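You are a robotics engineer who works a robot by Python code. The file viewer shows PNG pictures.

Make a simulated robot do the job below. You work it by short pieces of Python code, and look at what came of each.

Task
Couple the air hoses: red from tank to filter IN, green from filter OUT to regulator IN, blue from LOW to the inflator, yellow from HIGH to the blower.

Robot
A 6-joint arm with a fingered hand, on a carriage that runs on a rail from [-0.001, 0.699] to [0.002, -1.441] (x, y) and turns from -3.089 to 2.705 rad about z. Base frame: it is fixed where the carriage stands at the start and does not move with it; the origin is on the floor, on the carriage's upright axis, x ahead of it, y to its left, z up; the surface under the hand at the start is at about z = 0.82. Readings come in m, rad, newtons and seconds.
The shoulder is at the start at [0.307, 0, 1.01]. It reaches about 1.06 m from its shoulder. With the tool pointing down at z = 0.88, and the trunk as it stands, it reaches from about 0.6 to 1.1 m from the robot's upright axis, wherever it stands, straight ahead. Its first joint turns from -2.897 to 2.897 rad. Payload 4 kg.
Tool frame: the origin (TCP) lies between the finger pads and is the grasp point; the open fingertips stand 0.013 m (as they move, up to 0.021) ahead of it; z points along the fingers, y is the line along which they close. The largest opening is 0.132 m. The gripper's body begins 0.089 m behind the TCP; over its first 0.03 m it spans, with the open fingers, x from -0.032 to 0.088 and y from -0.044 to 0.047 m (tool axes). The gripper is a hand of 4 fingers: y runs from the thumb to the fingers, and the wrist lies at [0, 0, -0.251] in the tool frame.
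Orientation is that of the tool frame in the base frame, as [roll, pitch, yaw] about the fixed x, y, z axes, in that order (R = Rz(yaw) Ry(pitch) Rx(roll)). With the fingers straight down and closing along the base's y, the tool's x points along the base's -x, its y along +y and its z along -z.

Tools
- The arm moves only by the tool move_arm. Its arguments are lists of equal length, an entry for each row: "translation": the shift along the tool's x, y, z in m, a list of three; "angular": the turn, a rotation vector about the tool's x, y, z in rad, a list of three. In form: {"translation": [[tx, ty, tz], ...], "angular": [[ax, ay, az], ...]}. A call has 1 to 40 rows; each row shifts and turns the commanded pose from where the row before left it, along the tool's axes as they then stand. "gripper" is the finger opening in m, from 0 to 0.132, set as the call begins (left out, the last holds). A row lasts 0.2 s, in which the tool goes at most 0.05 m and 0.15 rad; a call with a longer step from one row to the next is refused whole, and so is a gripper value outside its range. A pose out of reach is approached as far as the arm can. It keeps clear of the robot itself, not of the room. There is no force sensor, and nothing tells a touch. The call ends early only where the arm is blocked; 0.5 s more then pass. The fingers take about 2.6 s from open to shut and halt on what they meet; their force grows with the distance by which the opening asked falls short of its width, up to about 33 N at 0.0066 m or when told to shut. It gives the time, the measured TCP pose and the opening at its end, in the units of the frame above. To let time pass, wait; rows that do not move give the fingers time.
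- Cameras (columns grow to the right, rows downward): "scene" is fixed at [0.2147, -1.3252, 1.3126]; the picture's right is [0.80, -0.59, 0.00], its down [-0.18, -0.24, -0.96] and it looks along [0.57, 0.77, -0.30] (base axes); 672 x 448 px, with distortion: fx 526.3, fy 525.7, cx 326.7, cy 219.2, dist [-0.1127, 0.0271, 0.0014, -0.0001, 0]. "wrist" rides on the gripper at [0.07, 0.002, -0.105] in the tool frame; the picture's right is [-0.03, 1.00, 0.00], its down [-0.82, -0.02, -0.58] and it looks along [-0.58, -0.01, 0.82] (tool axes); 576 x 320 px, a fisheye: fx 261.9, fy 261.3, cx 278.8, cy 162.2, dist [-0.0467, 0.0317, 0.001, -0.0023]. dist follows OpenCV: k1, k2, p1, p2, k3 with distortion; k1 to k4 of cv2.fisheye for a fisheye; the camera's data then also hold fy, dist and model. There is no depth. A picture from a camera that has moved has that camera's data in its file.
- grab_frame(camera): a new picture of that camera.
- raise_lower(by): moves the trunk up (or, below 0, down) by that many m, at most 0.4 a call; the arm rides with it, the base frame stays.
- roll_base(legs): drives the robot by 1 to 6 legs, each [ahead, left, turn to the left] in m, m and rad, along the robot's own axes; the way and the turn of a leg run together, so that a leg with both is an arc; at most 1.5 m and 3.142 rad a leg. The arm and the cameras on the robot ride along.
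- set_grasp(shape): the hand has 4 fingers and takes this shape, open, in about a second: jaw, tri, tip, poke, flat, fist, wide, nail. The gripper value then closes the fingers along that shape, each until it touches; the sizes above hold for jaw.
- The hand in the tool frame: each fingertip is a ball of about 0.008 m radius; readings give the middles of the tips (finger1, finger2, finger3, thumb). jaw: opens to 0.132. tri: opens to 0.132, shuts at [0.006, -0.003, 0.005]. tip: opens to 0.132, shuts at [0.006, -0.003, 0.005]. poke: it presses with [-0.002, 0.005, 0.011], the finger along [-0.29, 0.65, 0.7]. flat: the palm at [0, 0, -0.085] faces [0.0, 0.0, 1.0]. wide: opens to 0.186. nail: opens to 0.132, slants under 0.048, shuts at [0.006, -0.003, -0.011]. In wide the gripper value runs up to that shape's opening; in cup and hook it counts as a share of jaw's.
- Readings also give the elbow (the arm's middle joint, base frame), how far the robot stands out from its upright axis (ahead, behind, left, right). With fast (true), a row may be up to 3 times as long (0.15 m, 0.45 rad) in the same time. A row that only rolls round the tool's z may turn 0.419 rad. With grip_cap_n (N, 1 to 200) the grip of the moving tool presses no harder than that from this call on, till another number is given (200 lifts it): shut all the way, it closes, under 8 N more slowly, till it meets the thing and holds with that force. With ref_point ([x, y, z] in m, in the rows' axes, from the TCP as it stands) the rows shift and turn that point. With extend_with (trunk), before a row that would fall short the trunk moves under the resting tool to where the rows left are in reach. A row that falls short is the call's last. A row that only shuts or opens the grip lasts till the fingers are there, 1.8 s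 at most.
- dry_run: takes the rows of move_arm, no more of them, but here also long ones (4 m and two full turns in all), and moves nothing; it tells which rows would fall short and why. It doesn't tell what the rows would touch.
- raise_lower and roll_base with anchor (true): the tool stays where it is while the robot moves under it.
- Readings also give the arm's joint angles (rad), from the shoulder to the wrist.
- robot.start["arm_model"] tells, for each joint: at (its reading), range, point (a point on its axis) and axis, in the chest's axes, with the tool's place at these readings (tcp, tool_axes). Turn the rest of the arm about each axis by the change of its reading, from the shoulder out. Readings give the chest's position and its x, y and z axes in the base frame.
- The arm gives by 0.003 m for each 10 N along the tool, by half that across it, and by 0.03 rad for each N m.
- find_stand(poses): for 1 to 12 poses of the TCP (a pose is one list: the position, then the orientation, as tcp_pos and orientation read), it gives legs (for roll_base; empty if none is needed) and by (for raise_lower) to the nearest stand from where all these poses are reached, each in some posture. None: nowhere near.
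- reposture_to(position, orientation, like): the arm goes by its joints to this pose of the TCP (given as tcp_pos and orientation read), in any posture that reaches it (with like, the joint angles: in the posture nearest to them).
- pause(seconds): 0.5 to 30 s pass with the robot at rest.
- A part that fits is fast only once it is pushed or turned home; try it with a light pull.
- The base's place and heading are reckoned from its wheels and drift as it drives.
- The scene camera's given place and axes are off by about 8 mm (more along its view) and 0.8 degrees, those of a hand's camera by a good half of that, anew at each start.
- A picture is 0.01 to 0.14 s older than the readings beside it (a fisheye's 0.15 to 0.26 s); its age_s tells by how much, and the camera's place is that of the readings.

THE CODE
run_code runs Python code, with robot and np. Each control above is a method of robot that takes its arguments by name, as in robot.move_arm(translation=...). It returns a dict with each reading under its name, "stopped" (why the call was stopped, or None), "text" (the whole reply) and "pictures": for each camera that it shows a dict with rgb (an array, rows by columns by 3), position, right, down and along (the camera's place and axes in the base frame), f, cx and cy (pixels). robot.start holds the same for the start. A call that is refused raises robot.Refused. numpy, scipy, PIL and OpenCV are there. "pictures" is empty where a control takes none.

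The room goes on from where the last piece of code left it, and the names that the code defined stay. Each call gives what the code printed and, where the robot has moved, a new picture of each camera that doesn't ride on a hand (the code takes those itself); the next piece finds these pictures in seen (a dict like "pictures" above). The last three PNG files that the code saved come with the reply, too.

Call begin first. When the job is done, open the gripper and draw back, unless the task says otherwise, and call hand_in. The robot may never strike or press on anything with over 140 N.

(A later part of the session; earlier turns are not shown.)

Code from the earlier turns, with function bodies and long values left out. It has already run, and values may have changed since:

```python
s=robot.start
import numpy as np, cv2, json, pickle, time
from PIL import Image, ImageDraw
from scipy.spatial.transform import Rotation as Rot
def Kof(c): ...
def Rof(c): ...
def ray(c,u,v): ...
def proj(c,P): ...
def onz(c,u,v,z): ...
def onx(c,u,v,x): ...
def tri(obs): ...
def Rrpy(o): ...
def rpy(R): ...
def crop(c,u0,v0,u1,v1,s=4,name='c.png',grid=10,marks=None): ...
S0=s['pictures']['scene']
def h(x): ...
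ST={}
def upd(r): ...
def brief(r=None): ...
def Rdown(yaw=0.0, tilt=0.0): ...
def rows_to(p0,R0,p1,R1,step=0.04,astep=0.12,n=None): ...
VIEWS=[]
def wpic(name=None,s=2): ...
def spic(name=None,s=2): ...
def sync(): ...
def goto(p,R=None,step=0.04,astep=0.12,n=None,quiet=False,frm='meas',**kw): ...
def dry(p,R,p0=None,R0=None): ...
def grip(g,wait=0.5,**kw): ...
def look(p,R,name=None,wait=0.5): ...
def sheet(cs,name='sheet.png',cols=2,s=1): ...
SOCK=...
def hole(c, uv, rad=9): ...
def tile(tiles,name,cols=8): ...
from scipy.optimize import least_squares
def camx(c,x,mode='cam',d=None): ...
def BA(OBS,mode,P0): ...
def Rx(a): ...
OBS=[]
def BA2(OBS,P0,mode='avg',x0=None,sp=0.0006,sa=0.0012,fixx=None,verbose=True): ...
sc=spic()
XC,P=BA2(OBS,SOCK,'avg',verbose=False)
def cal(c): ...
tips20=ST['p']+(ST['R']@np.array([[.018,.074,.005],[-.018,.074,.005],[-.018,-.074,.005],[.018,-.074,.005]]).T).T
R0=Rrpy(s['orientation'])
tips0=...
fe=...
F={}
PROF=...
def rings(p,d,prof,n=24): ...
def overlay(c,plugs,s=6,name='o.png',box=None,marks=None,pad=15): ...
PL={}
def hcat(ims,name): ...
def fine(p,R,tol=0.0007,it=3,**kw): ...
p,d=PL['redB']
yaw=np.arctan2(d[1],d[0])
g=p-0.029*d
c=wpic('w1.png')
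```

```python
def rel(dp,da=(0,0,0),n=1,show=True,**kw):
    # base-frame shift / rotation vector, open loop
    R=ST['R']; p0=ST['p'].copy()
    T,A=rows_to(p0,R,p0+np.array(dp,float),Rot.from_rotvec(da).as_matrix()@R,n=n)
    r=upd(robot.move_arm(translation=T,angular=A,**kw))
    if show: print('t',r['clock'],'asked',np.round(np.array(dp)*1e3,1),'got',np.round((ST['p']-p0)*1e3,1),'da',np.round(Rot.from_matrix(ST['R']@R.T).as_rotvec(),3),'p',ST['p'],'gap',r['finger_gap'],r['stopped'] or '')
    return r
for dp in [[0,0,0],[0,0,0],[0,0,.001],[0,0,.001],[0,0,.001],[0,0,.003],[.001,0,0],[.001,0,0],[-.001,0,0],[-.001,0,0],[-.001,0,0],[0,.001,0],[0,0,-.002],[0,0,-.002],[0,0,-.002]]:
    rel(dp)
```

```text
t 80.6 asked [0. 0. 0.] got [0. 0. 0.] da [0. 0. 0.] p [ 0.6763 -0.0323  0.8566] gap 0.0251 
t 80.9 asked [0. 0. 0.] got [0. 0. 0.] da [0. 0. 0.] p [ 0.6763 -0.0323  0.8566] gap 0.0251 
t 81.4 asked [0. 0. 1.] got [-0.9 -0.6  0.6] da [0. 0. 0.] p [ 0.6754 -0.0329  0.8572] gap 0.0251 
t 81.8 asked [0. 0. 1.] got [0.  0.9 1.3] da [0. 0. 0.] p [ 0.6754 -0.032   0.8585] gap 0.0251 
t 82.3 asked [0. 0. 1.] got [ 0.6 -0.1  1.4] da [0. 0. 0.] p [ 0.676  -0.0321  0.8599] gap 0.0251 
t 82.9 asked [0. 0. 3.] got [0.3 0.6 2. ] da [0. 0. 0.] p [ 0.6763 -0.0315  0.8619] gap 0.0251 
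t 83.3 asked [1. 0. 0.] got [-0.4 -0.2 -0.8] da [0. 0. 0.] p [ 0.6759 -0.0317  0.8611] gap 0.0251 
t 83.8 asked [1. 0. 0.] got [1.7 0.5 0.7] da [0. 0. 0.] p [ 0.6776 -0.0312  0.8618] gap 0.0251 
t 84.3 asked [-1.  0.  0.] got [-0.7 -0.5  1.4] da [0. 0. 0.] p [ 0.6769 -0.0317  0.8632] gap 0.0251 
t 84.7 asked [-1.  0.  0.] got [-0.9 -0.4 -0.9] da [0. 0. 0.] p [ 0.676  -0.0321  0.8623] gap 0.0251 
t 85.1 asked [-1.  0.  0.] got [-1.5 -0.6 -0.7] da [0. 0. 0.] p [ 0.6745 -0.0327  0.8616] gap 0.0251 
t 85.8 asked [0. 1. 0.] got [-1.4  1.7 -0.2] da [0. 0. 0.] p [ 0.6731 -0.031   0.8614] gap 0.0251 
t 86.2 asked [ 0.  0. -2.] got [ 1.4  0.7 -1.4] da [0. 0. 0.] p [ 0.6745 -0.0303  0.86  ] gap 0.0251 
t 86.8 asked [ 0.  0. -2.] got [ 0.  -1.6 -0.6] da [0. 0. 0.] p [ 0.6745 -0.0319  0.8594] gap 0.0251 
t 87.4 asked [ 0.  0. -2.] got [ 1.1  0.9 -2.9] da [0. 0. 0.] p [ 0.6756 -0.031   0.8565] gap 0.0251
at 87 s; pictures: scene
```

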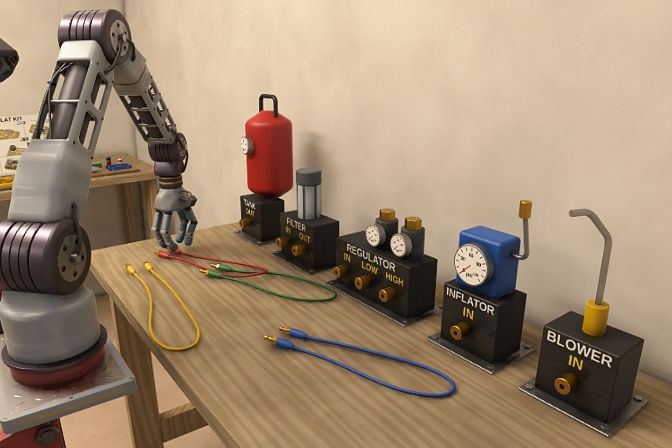

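```python
mh3=r'''
RES=[]
def mv(p=None,R=None,step=0.04,astep=0.12,n=None,show=True,**kw):
    p=ST['cp'].copy() if p is None else np.array(p,float); R=ST['cR'] if R is None else R
    T,A=rows_to(ST['cp'],ST['cR'],p,R,step,astep,n)
    for i in range(0,len(T),40):
        r=upd(robot.move_arm(translation=T[i:i+40],angular=A[i:i+40],**kw))
        if r['stopped']: break
    ST['cp']=p.copy();ST['cR']=R.copy()
    e=ST['p']-p; ea=Rot.from_matrix(ST['R']@R.T).as_rotvec(); RES.append(np.r_[e,ea])
    if show or r['stopped']: print('t',r['clock'],'cmd',p,'err mm',np.round(e*1e3,1),'aerr',np.round(ea,3),'gap',r['finger_gap'],r['stopped'] or '')
    if r['stopped']: sync(); raise RuntimeError('stopped: '+str(r['stopped'])+'\n'+r['text'])
    return r
def dmv(dp,**kw): return mv(ST['cp']+np.array(dp,float),**kw)
def anchor(n=8,amp=0.002,aa=0.012,apply=True):
    p,R=ST['cp'].copy(),ST['cR'].copy(); E=[]
    for i in range(n):
        k=(i+1)%2
        mv(p+k*np.array([0,0,amp]),R@Rot.from_rotvec([0,0,k*aa]).as_matrix(),show=False); E.append(RES[-1])
    E=np.array(E); m=E.mean(0)
    print('anchor mean mm',np.round(m[:3]*1e3,2),'rad',np.round(m[3:],4),'sd',np.round(E.std(0)[:3]*1e3,2),np.round(E.std(0)[3:],4))
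    if apply:
        ST['cp']=ST['cp']+m[:3]; ST['cR']=Rot.from_rotvec(m[3:]).as_matrix()@ST['cR']
    return m
'''
open('mh3.py','w').write(mh3); exec(mh3)
sync(); anchor(10); print(ST['cp'],rpy(ST['cR']))
mv([g[0],g[1],0.856],Rdown(yaw)); anchor(10,apply=False)
```

```text
anchor mean mm [-0.9  -0.71 -0.03] rad [-0.0009  0.     -0.0033] sd [0.57 0.58 0.62] [0.0011 0.001  0.0018]
[ 0.6747 -0.0317  0.8565] [-3.1343 -0.0038 -1.2533]
t 93.3 cmd [ 0.6752 -0.0313  0.856 ] err mm [0.2 0.7 0.1] aerr [ 0.004 -0.    -0.001] gap 0.0251 
anchor mean mm [ 0.05  0.11 -0.32] rad [0.0039 0.0007 0.002 ] sd [0.72 0.52 0.72] [0.0013 0.0012 0.0021]
at 98 s; pictures: scene
```

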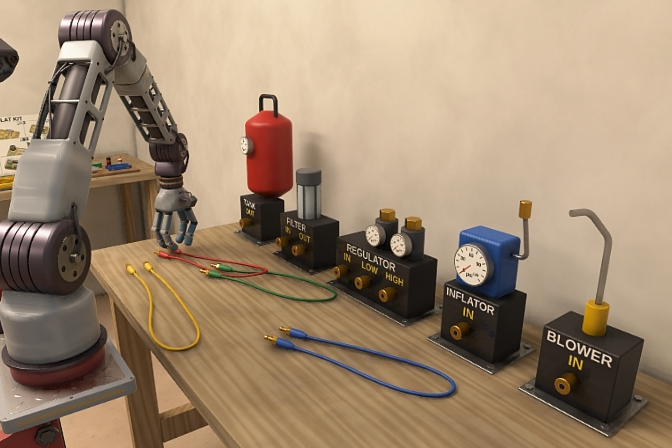

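```python
def redmask(im):
    im=im.astype(float); return (im[...,0]>1.8*im[...,1])&(im[...,0]>1.8*im[...,2])&(im[...,1]<1.35*im[...,2]+8)&(im[...,0]>60)
prev=None; cs=[]
for z in [0.842,0.838,0.836,0.835,0.834,0.833,0.832]:
    mv([g[0],g[1],z],step=0.005); upd(robot.pause(seconds=.5)); c=wpic(); cs.append(c)
    a=cv2.cvtColor(c['rgb'],cv2.COLOR_RGB2GRAY).astype(np.float32)[165:215,265:300]
    if prev is not None:
        M=np.eye(2,3,dtype=np.float32); cv2.findTransformECC(prev,a,M,cv2.MOTION_TRANSLATION); print('   shift',M[:,2],np.array(ST['r']['fingertips'])[:,2])
    prev=a
Image.fromarray(c['rgb']).resize((1152,640),Image.LANCZOS).save('w1.png')
```

```text
t 99.4 cmd [ 0.6752 -0.0313  0.842 ] err mm [-0.8 -0.2 -1.2] aerr [0.002 0.    0.001] gap 0.0251 
t 100.4 cmd [ 0.6752 -0.0313  0.838 ] err mm [ 0.2 -0.9 -0.3] aerr [0.002 0.    0.001] gap 0.0251 
   shift [0.0654 3.5562] [0.0049 0.0055 0.0045 0.0048]
t 101.5 cmd [ 0.6752 -0.0313  0.836 ] err mm [-0.2  0.7 -1. ] aerr [ 0.002  0.    -0.001] gap 0.0251 
   shift [0.605  1.8644] [0.0049 0.0055 0.0045 0.0048]
t 103.2 cmd [ 0.6752 -0.0313  0.835 ] err mm [ 0.3  0.8 -1.5] aerr [0.002 0.    0.001] gap 0.0251 
   shift [0.5934 2.6731] [0.0047 0.0055 0.0045 0.0048]
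t 104.5 cmd [ 0.6752 -0.0313  0.834 ] err mm [0.9 1.7 1.4] aerr [0.002 0.    0.001] gap 0.0254 
   shift [ 1.4311 -0.5395] [0.0047 0.0055 0.0045 0.0048]
t 105.7 cmd [ 0.6752 -0.0313  0.833 ] err mm [1.  1.8 2.2] aerr [0.002 0.    0.001] gap 0.0286 
   shift [0.1051 0.1844] [0.0047 0.0055 0.0045 0.0041]
t 106.5 cmd [ 0.6752 -0.0313  0.832 ] err mm [0.9 1.9 3.3] aerr [ 0.001 -0.     0.001] gap 0.0254 
   shift [-0.4448 -0.1498] [0.0047 0.0055 0.0045 0.0041]
at 107 s; pictures: scene, w1.png
```

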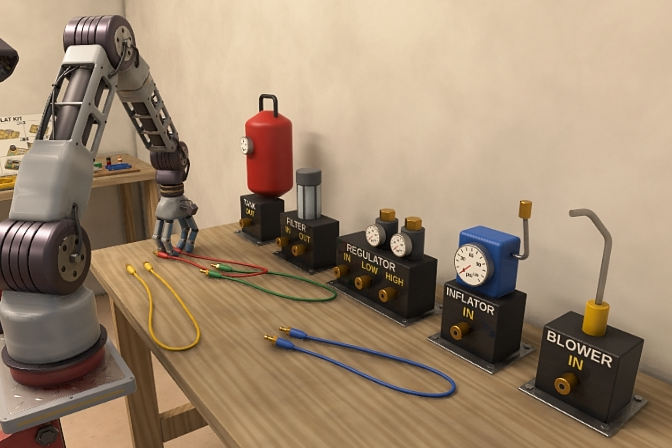

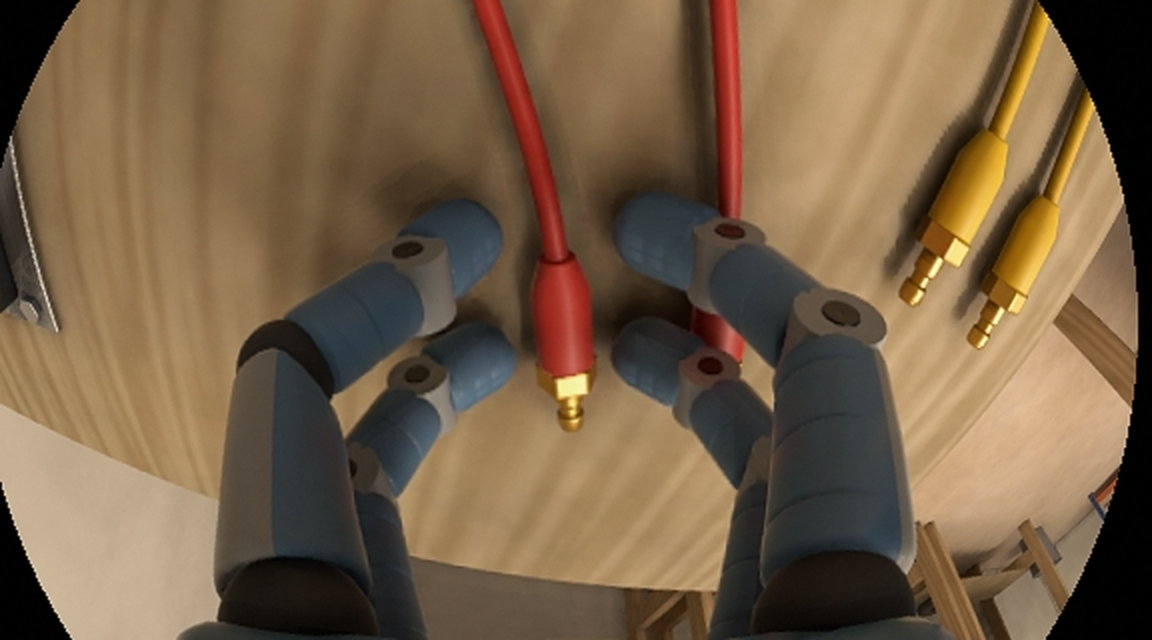

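```python
mv([g[0],g[1],0.838]); mv([g[0],g[1],0.8357])
upd(robot.pause(seconds=.5)); c0=wpic()
grip(0.0,wait=1.0); c1=wpic()
mv([g[0],g[1],0.87],step=0.008); upd(robot.pause(seconds=.5)); c2=wpic('w1.png'); print(ST['r']['fingertips'])
hcat([crop(c,230,70,340,240,s=4,name=None) for c in (c0,c1,c2)],'c1.png')
```

```text
t 107.7 cmd [ 0.6752 -0.0313  0.838 ] err mm [-0.2  0.5  0.1] aerr [0.002 0.    0.001] gap 0.0263 
t 108.2 cmd [ 0.6752 -0.0313  0.8357] err mm [-0.3 -0.2 -0.5] aerr [ 0.002  0.    -0.001] gap 0.0265 
gap 0.0025 [[0.0181, 0.0091, 0.0055], [-0.0181, 0.0122, 0.0041], [-0.0182, -0.0118, 0.0042], [0.0186, -0.0059, 0.0063]]
t 112.9 cmd [ 0.6752 -0.0313  0.87  ] err mm [ 1.6  0.5 -0.6] aerr [ 0.003 -0.002  0.001] gap 0.002 
[[0.0181, 0.0091, 0.0055], [-0.0181, 0.0122, 0.0041], [-0.0182, -0.0118, 0.0042], [0.0186, -0.0059, 0.0063]]
at 113 s; pictures: scene, w1.png, c1.png
```

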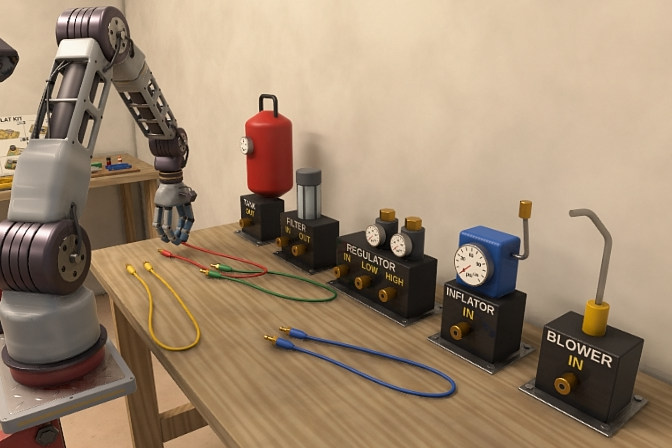

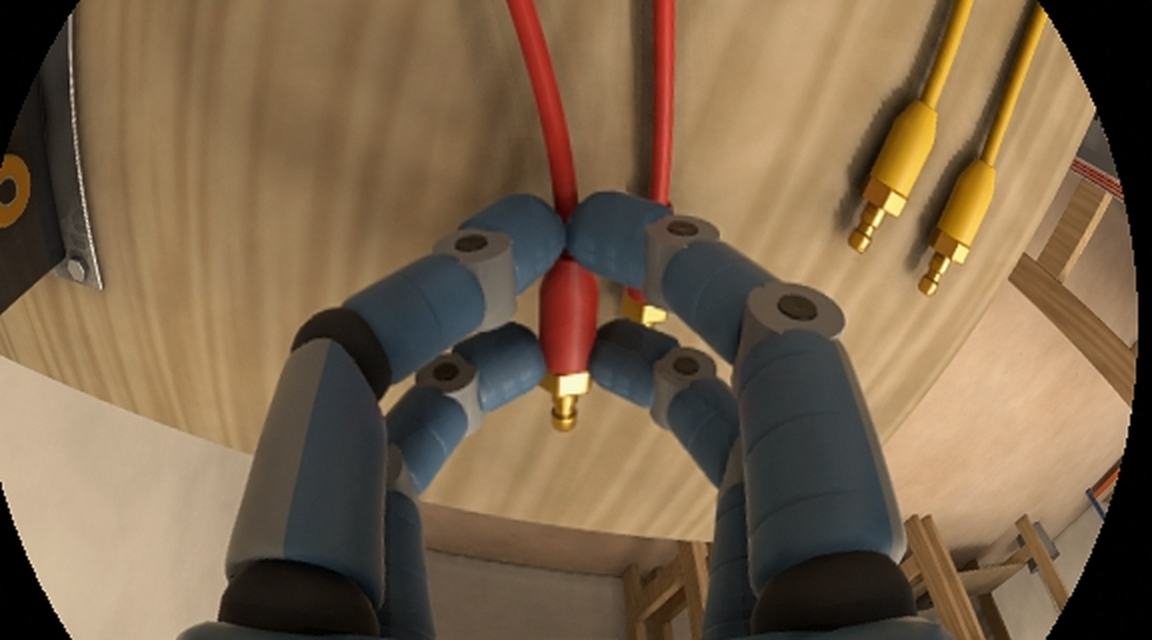

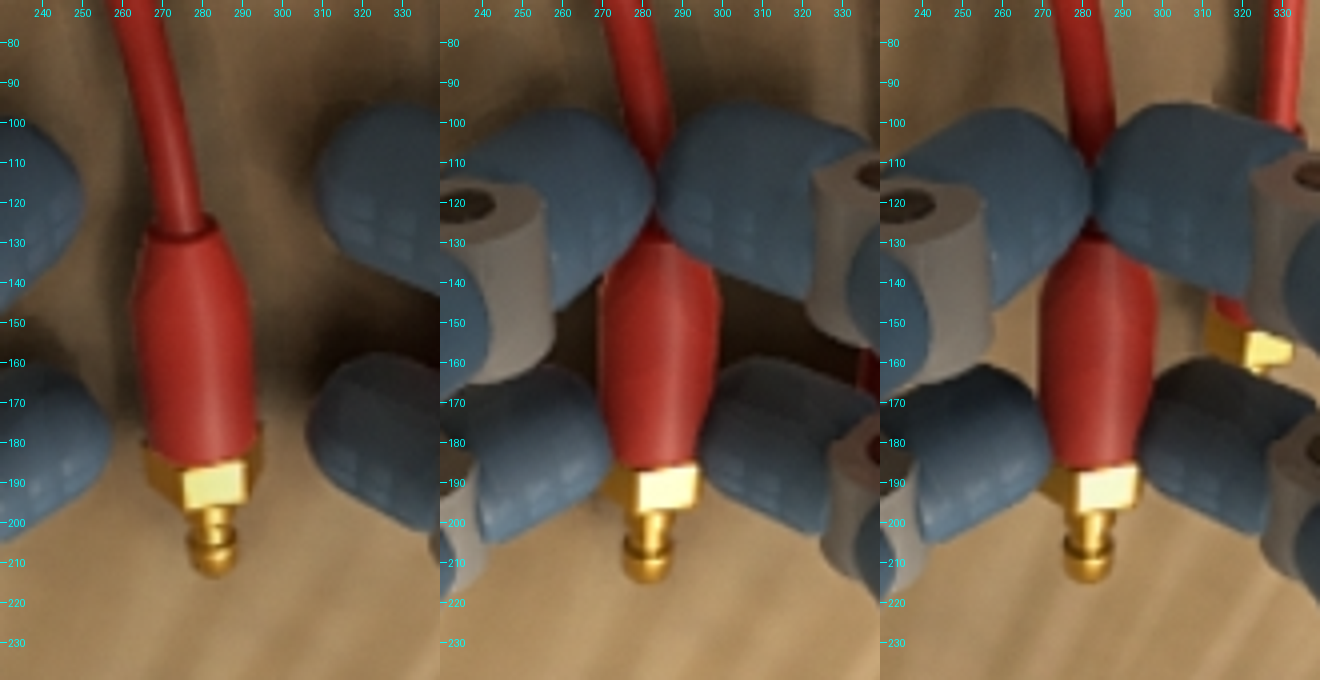

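```python
def snap(name='w1.png',wait=0.5):
    upd(robot.pause(seconds=wait)); c=wpic(name); c['cp']=ST['cp'].copy(); c['cR']=ST['cR'].copy(); return c
mv([0.70,-0.04,0.90],Rdown(1.75),step=0.02)
mv([0.78,-0.10,0.90],Rdown(1.2),step=0.015,astep=0.08)
ca=snap(None)
mv([0.79,-0.15,0.88],Rdown(0.7),step=0.015,astep=0.08)
cb=snap()
sheet([ca,cb])
sc=spic(); crop(sc,120,180,400,330,s=4,name='c1.png',grid=20)
```

```text
t 114.3 cmd [ 0.7  -0.04  0.9 ] err mm [-1.1  0.3  0. ] aerr [ 0.006  0.003 -0.001] gap 0.002 
t 116.1 cmd [ 0.78 -0.1   0.9 ] err mm [-1.   1.5 -0.9] aerr [0.001 0.007 0.007] gap 0.0019 
t 119.0 cmd [ 0.79 -0.15  0.88] err mm [ 0.2 -0.2  0. ] aerr [-0.001  0.005  0.001] gap 0.0019
at 120 s; pictures: scene, w1.png, sheet.png, c1.png
```

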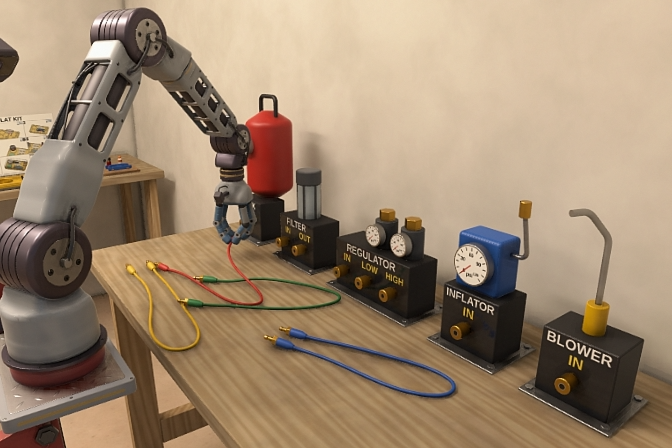

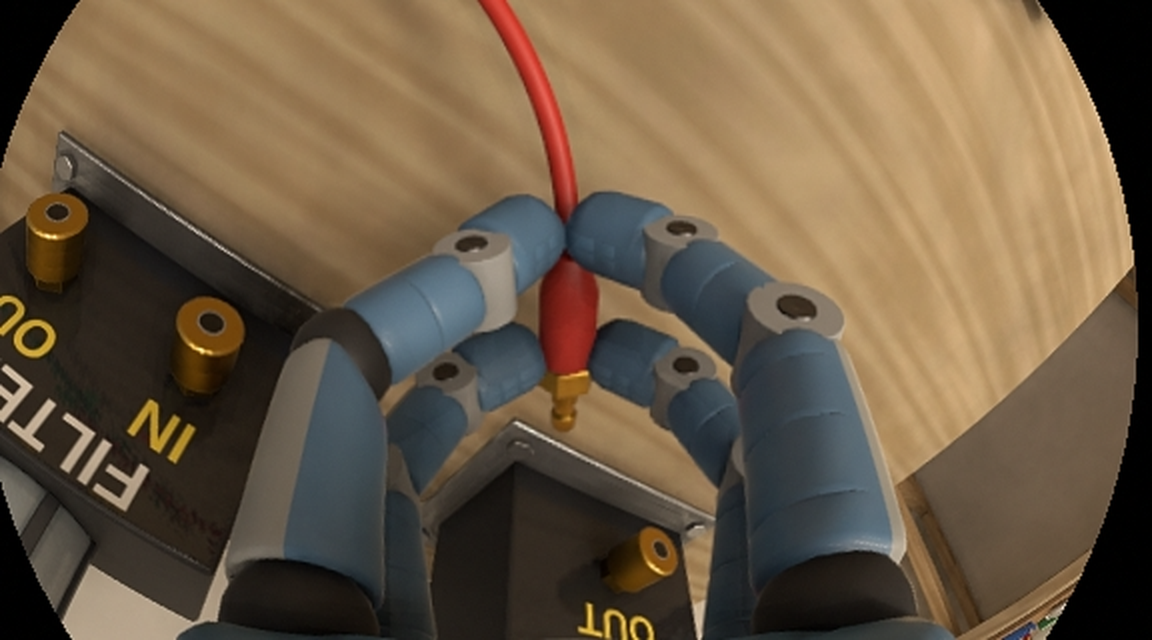

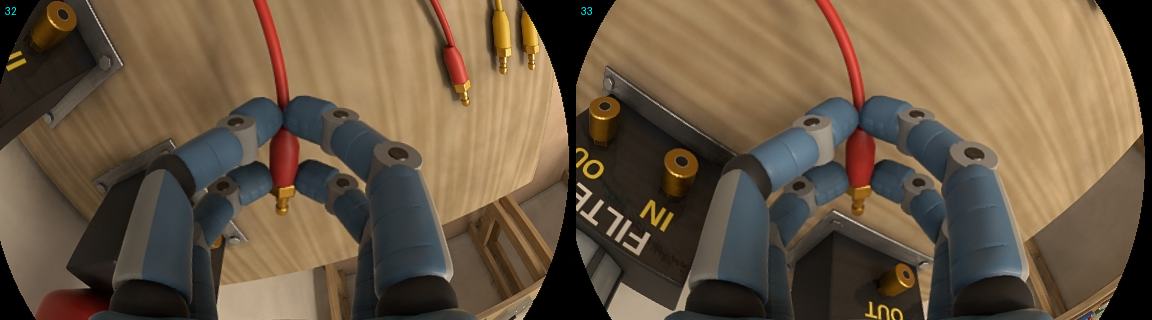

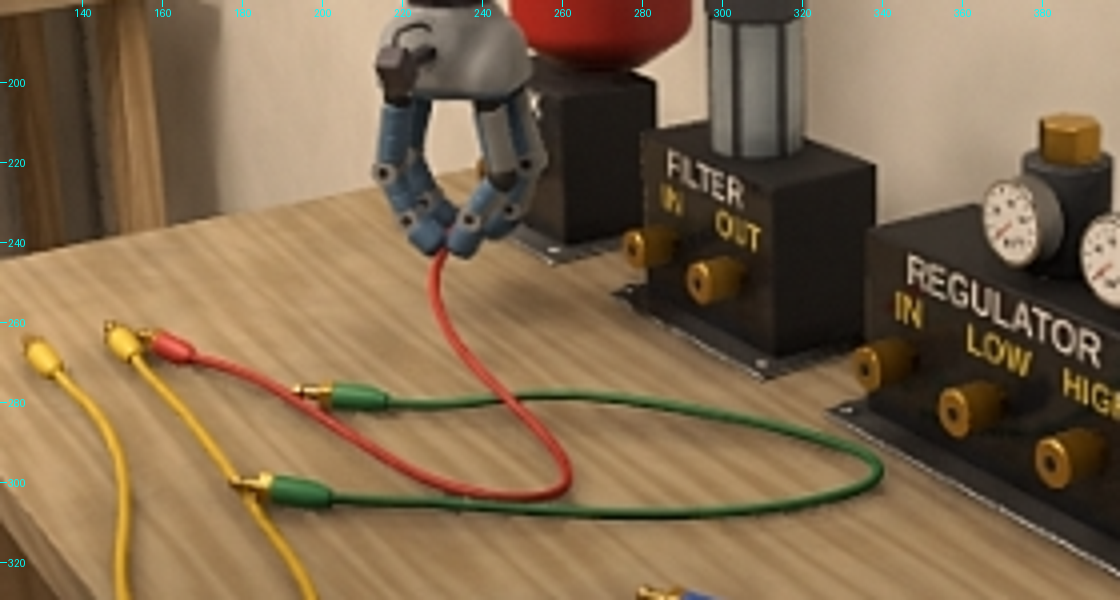

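```python
# refine the scene camera on the sockets and fingertips
sobs=[(SOCK['tank'],(240.8,222.7)),(SOCK['fIN'],(277.7,241.9)),(SOCK['fOUT'],(293.8,250.3)),(SOCK['rIN'],(335.5,271.8)),(SOCK['LOW'],(357.7,282.6)),
 (tips0[0],(181,81)),(tips0[1],(199,80.3)),(tips0[2],(234.7,82.3)),(tips0[3],(214.6,83)),(tips20[0],(191.3,222.5)),(tips20[1],(201,219)),(tips20[2],(244,227.5)),(tips20[3],(234.5,231.5))]
def scam(c,x):
    o=dict(c); R=Rot.from_matrix(Rof(S0)).as_matrix()@Rot.from_rotvec(x[3:]).as_matrix(); o['position']=S0['position']+x[:3]; o['right'],o['down'],o['along']=R.T; return o
def rs(x): return np.r_[np.ravel([(proj(scam(S0,x),P)-uv)/(0.4 if i<5 else 0.8) for i,(P,uv) in enumerate(sobs)]),x[:3]/0.008,x[3:]/0.012]
so=least_squares(rs,np.zeros(6),x_scale=0.001); XS=so.x; print(XS,np.round(so.fun,1))
def scal(c): return scam(c,XS)
def ortho(c,x0=0.42,x1=0.98,y0=-1.15,y1=0.2,z=0.825,res=0.001,name='map.png'):
    # picture: up = +x, left = +y
    xs=np.arange(x1,x0,-res); ys=np.arange(y1,y0,-res); X,Y=np.meshgrid(xs,ys,indexing='ij')
    P=np.stack([X,Y,np.full_like(X,z)],-1).reshape(-1,3)
    q=(P-c['position'])@Rof(c)
    if c['model']=='fisheye': uv=proj(c,P)
    else:
        a,b=q[:,0]/q[:,2],q[:,1]/q[:,2]; r2=a*a+b*b; k=c['dist']; f=1+k[0]*r2+k[1]*r2*r2
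        uv=np.stack([c['f']*(a*f+2*k[2]*a*b+k[3]*(r2+2*a*a))+c['cx'],c['fy']*(b*f+k[2]*(r2+2*b*b)+2*k[3]*a*b)+c['cy']],1)
    uv=uv.reshape(X.shape+(2,)).astype(np.float32)
    im=Image.fromarray(cv2.remap(c['rgb'],uv[...,0],uv[...,1],cv2.INTER_CUBIC)); d=ImageDraw.Draw(im)
    st=0.1 if res>=0.0008 else 0.05
    for x in np.arange(np.ceil(x0/st)*st,x1,st):
        d.text((2,(x1-x)/res-5),f'{x:.2f}',fill=(0,255,255))
        for y in np.arange(np.ceil(y0/st)*st,y1,st):
            u,v=(y1-y)/res,(x1-x)/res; d.line([(u-3,v),(u+3,v)],fill=(0,255,255)); d.line([(u,v-3),(u,v+3)],fill=(0,255,255))
    for y in np.arange(np.ceil(y0/st)*st,y1,st): d.text(((y1-y)/res-12,2),f'{y:.2f}',fill=(0,255,255))
    if name: im.save(name)
    return im
ortho(scal(S0),name='map0.png'); ortho(scal(sc),name='map.png')
```

```text
[ 0.014   0.0041 -0.0058  0.0084 -0.0062 -0.0027] [-0.8  0.1 -0.9 -0.6 -0.4 -0.7  0.2 -0.7  0.7  0.9  0.8  0.2  0.8  0.4 -0.6  0.1 -0.2  0.   1.1  0.2  0.8  0.4 -0.4  0.4  0.1  0.1  1.7  0.5 -0.7  0.7 -0.5
 -0.2]
at 120 s; pictures: map0.png, map.png
```

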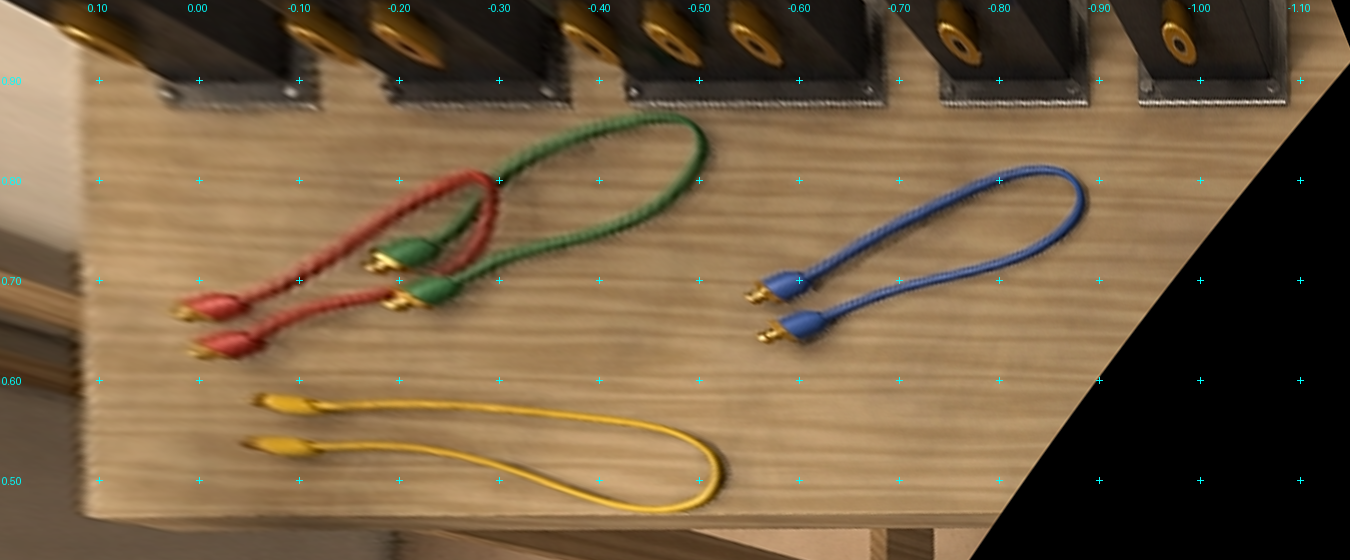

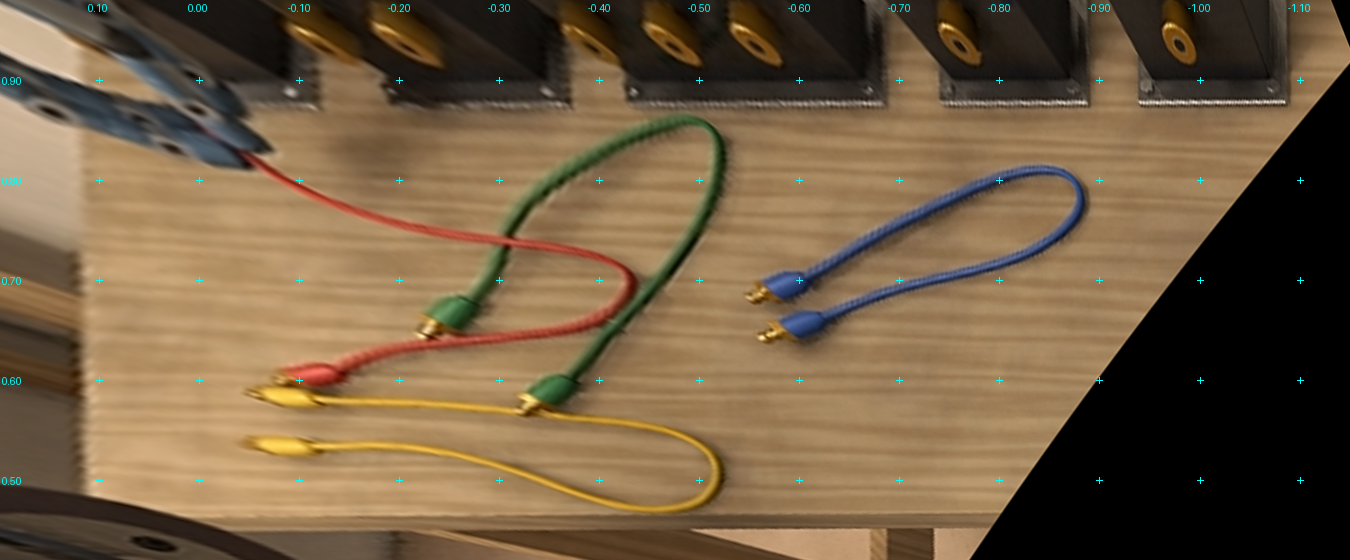

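```python
def scrop(box=(70,150,400,370),s=2,name=None):
    c=spic(); return crop(c,*box,s=s,name=name,grid=0)
ims=[]
mv([0.77,-0.15,0.97],Rdown(0.9),step=0.015,astep=0.08); ims.append(scrop())
mv([0.76,-0.12,1.04],Rdown(1.0),step=0.015,astep=0.08); ims.append(scrop())
tile(ims,'c1.png',2)
```

```text
t 121.5 cmd [ 0.77 -0.15  0.97] err mm [-0.6 -0.8 -0.5] aerr [0.002 0.004 0.001] gap 0.0019 
t 123.3 cmd [ 0.76 -0.12  1.04] err mm [-0.5  2.2  0.3] aerr [ 0.003 -0.    -0.004] gap 0.0019
at 124 s; pictures: scene, c1.png
```

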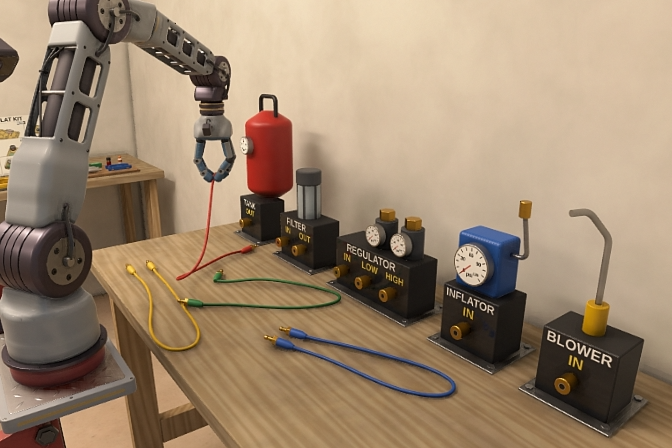

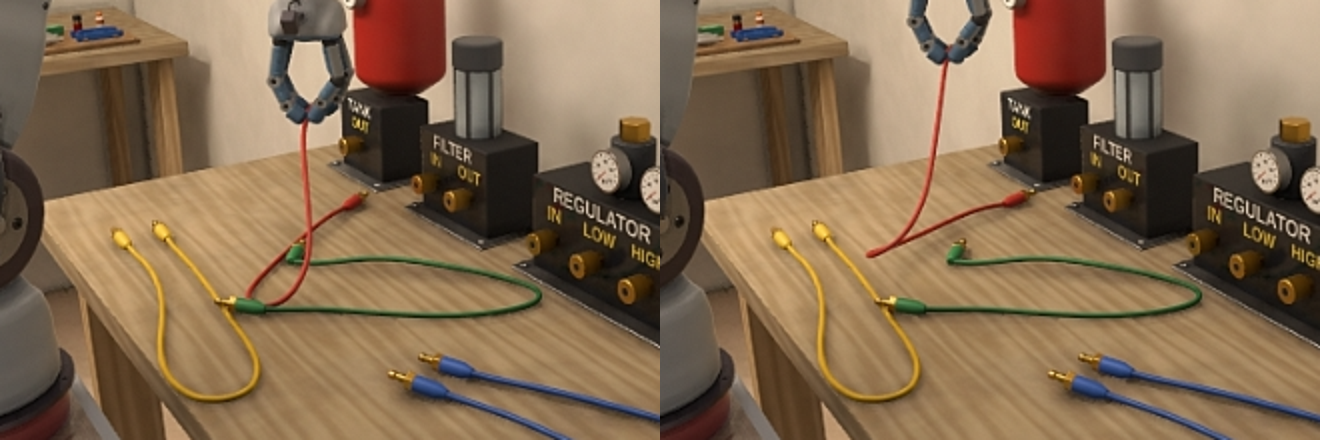

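```python
ims=[]
mv([0.76,-0.08,1.04],Rdown(0.5),step=0.01,astep=0.05); ims.append(scrop())
mv([0.76,-0.05,1.02],Rdown(0.2),step=0.01,astep=0.05); ims.append(scrop())
mv([0.765,-0.05,0.96],Rdown(0.0),step=0.01,astep=0.05); ims.append(scrop())
tile(ims,'c1.png',2)
c=snap()
```

```text
t 126.6 cmd [ 0.76 -0.08  1.04] err mm [ 0.7  0.4 -0.4] aerr [0.002 0.003 0.004] gap 0.0019 
t 128.4 cmd [ 0.76 -0.05  1.02] err mm [-0.9  2.2  0.8] aerr [0.003 0.001 0.007] gap 0.0019 
t 130.2 cmd [ 0.765 -0.05   0.96 ] err mm [ 0.6  1.6 -0.8] aerr [-0.002  0.001  0.003] gap 0.0019
at 131 s; pictures: scene, c1.png, w1.png
```

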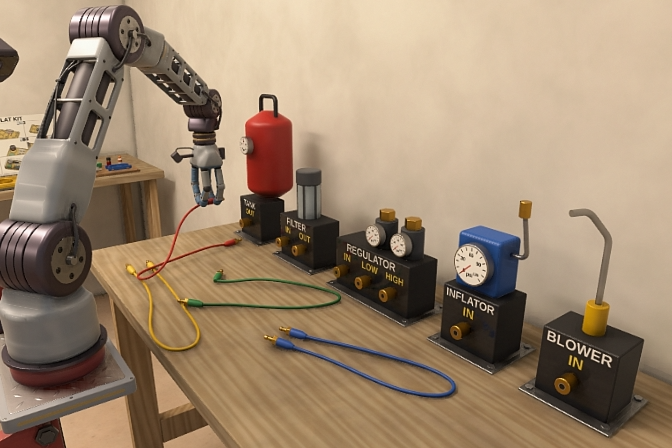

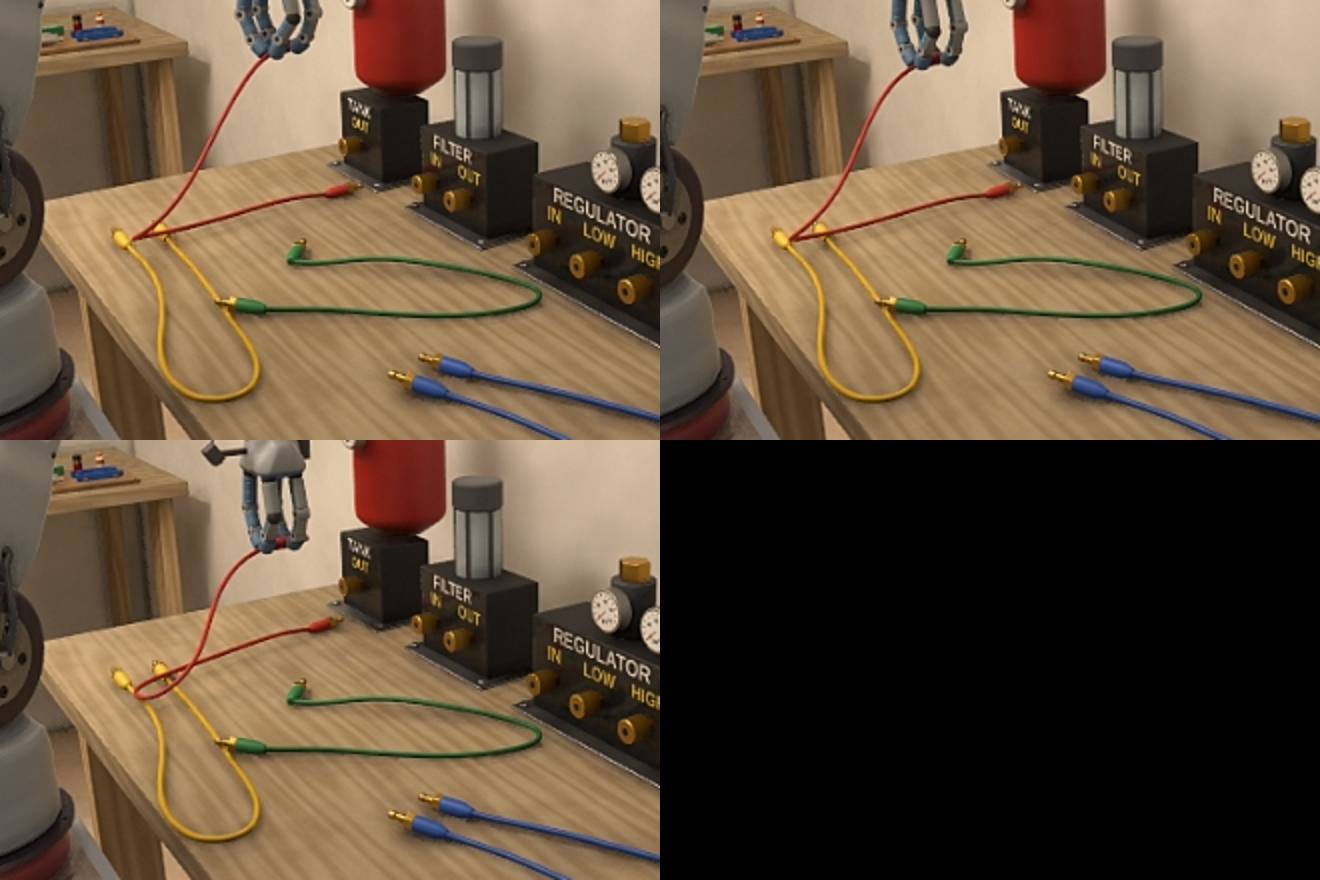

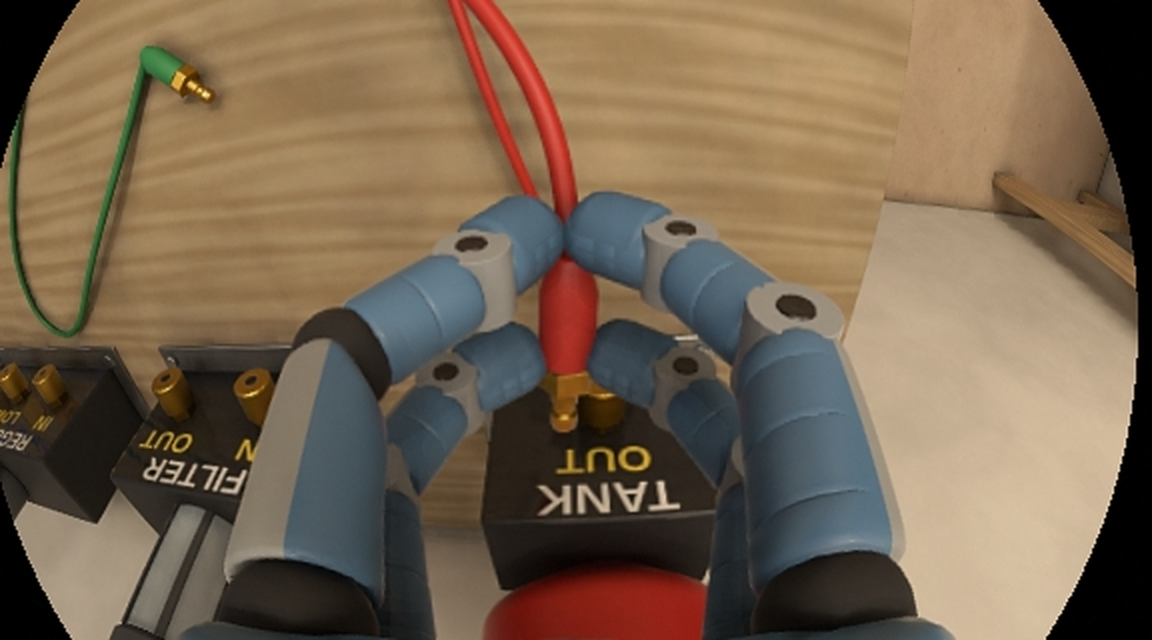

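```python
ims=[]
mv([0.76,-0.05,1.05],Rdown(0.0),step=0.01,astep=0.05)
mv([0.76,-0.03,1.05],Rdown(-0.35),step=0.01,astep=0.04); ims.append(scrop())
mv([0.76,-0.06,0.98],Rdown(-0.6),step=0.01,astep=0.04); ims.append(scrop())
tile(ims,'c1.png',2)
c=snap()
```

```text
t 133.4 cmd [ 0.76 -0.05  1.05] err mm [-0.8 -0.1 -0.2] aerr [-0.002  0.001  0.003] gap 0.0021 
t 135.7 cmd [ 0.76 -0.03  1.05] err mm [ 0.   3.  -0.7] aerr [ 0.     0.003 -0.001] gap 0.0019 
t 137.8 cmd [ 0.76 -0.06  0.98] err mm [-0.1 -1.1 -0.1] aerr [0.002 0.005 0.002] gap 0.0019
at 138 s; pictures: scene, c1.png, w1.png
```

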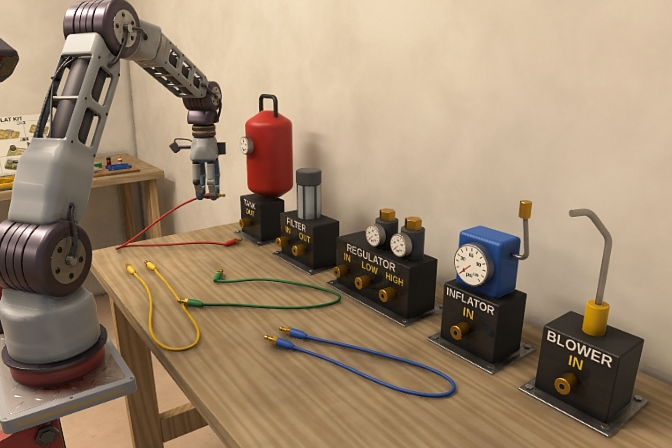

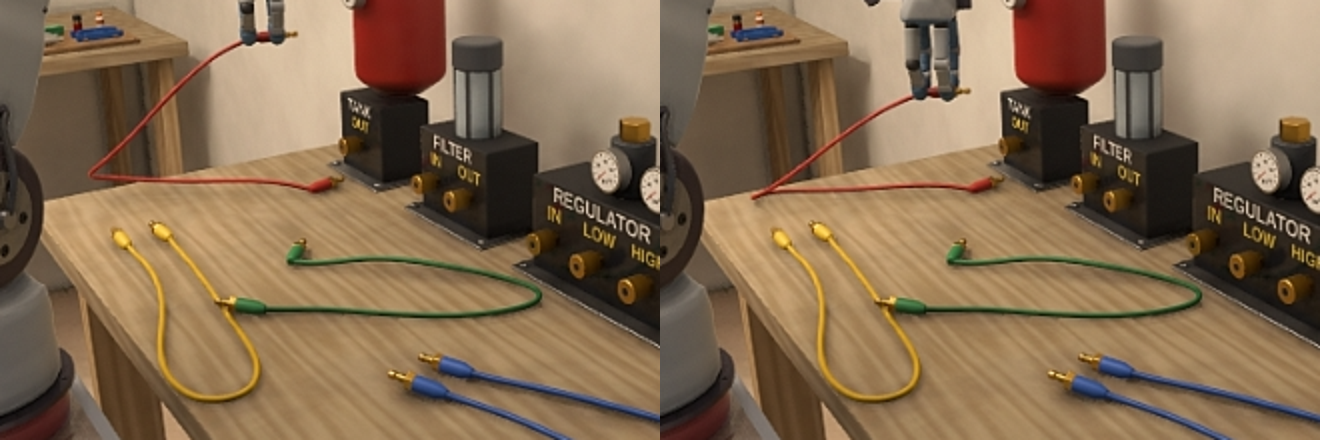

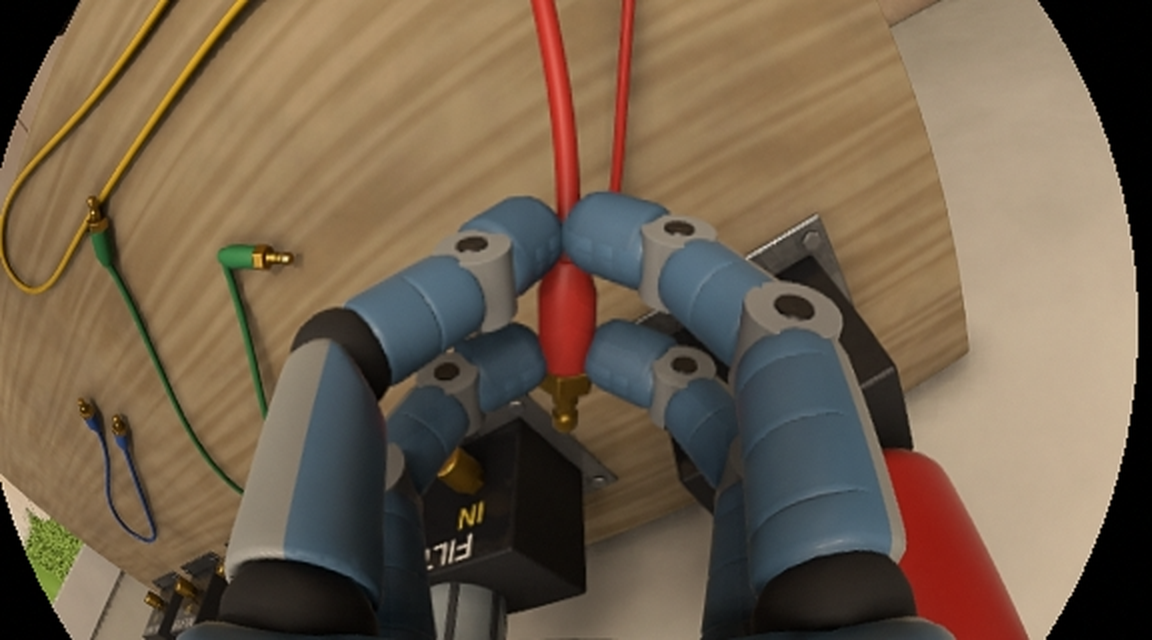

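```python
ims=[]
mv([0.77,-0.11,0.92],Rdown(-0.6),step=0.01,astep=0.04); ims.append(scrop())
mv([0.78,-0.14,0.87],Rdown(-0.6),step=0.01,astep=0.04); ims.append(scrop())
tile(ims,'c1.png',2)
c=snap()
```

```text
t 140.5 cmd [ 0.77 -0.11  0.92] err mm [ 0.  -0.4 -0.9] aerr [0.002 0.005 0.002] gap 0.0019 
t 142.0 cmd [ 0.78 -0.14  0.87] err mm [ 0.   0.4 -1. ] aerr [0.003 0.006 0.002] gap 0.0018
at 143 s; pictures: scene, c1.png, w1.png
```

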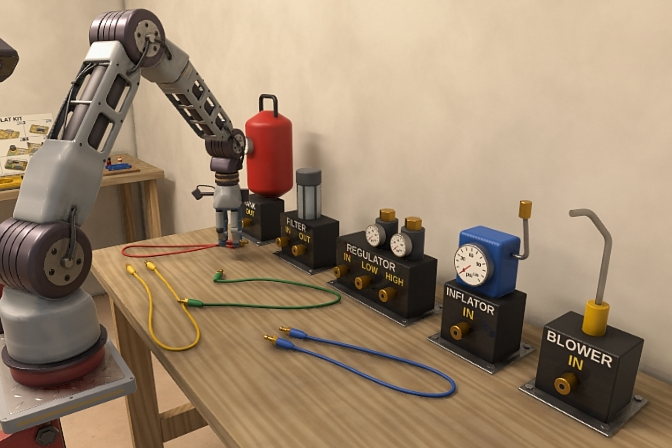

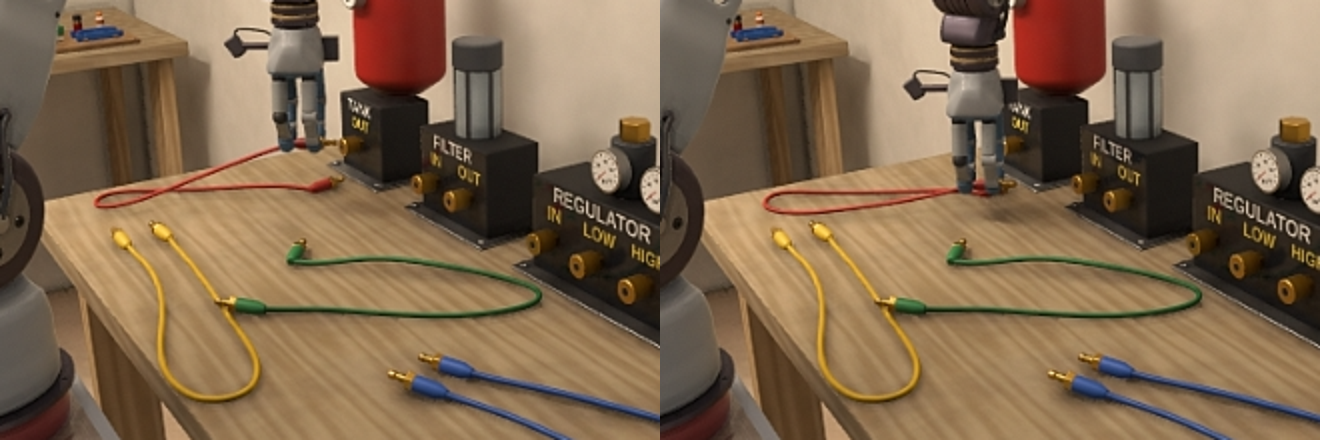

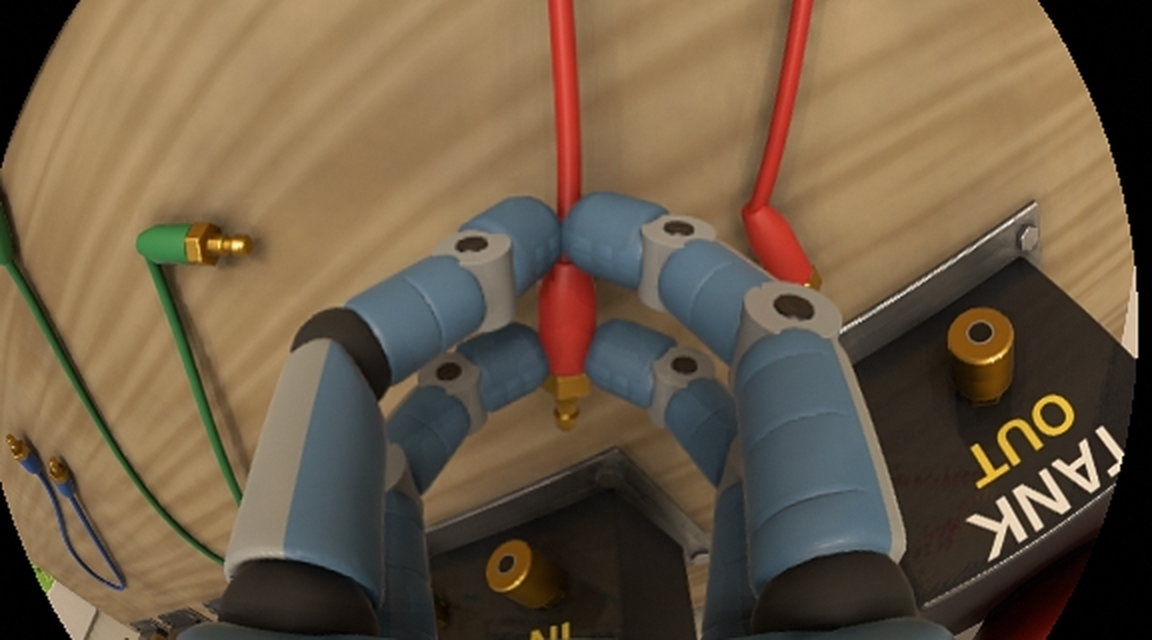

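```python
sc=spic(); 
print('hand box edge in tool frame:')
crop(sc,185,160,265,255,s=8,name='c1.png',marks=proj(scal(sc),[ST['p']+ST['R']@np.array(v) for v in [[-0.05,0,-0.10],[-0.05,0,-0.14],[0,0,0],[0,0,-0.251],[0.07,0,-0.105]]]))
mv([0.78,-0.14,0.8365],step=0.008)
grip(0.026,wait=0.5)
c=snap('w1.png')
mv([0.77,-0.13,0.90],step=0.015)
grip(0.10,wait=0)
mv([0.66,-0.15,1.0],Rdown(0))
c=snap('w2.png')
```

```text
hand box edge in tool frame:
t 148.5 cmd [ 0.78   -0.14    0.8365] err mm [-0.7 -0.7  0.6] aerr [0.003 0.004 0.003] gap 0.0 
gap 0.0141 [[0.0176, 0.0064, 0.0023], [-0.018, 0.0074, 0.0026], [-0.0181, -0.0079, 0.0017], [0.018, -0.0094, 0.0017]]
t 152.5 cmd [ 0.77 -0.13  0.9 ] err mm [ 0.8  0.8 -1.1] aerr [0.003 0.005 0.003] gap 0.0258 
gap 0.0991 [[0.0175, 0.0586, 0.0062], [-0.0175, 0.0585, 0.0046], [-0.018, -0.0575, 0.0052], [0.0178, -0.0576, 0.0065]]
t 155.8 cmd [ 0.66 -0.15  1.  ] err mm [-1.3 -0.4 -1.9] aerr [0.005 0.006 0.007] gap 0.0994
at 156 s; pictures: scene, c1.png, w1.png, w2.png
```

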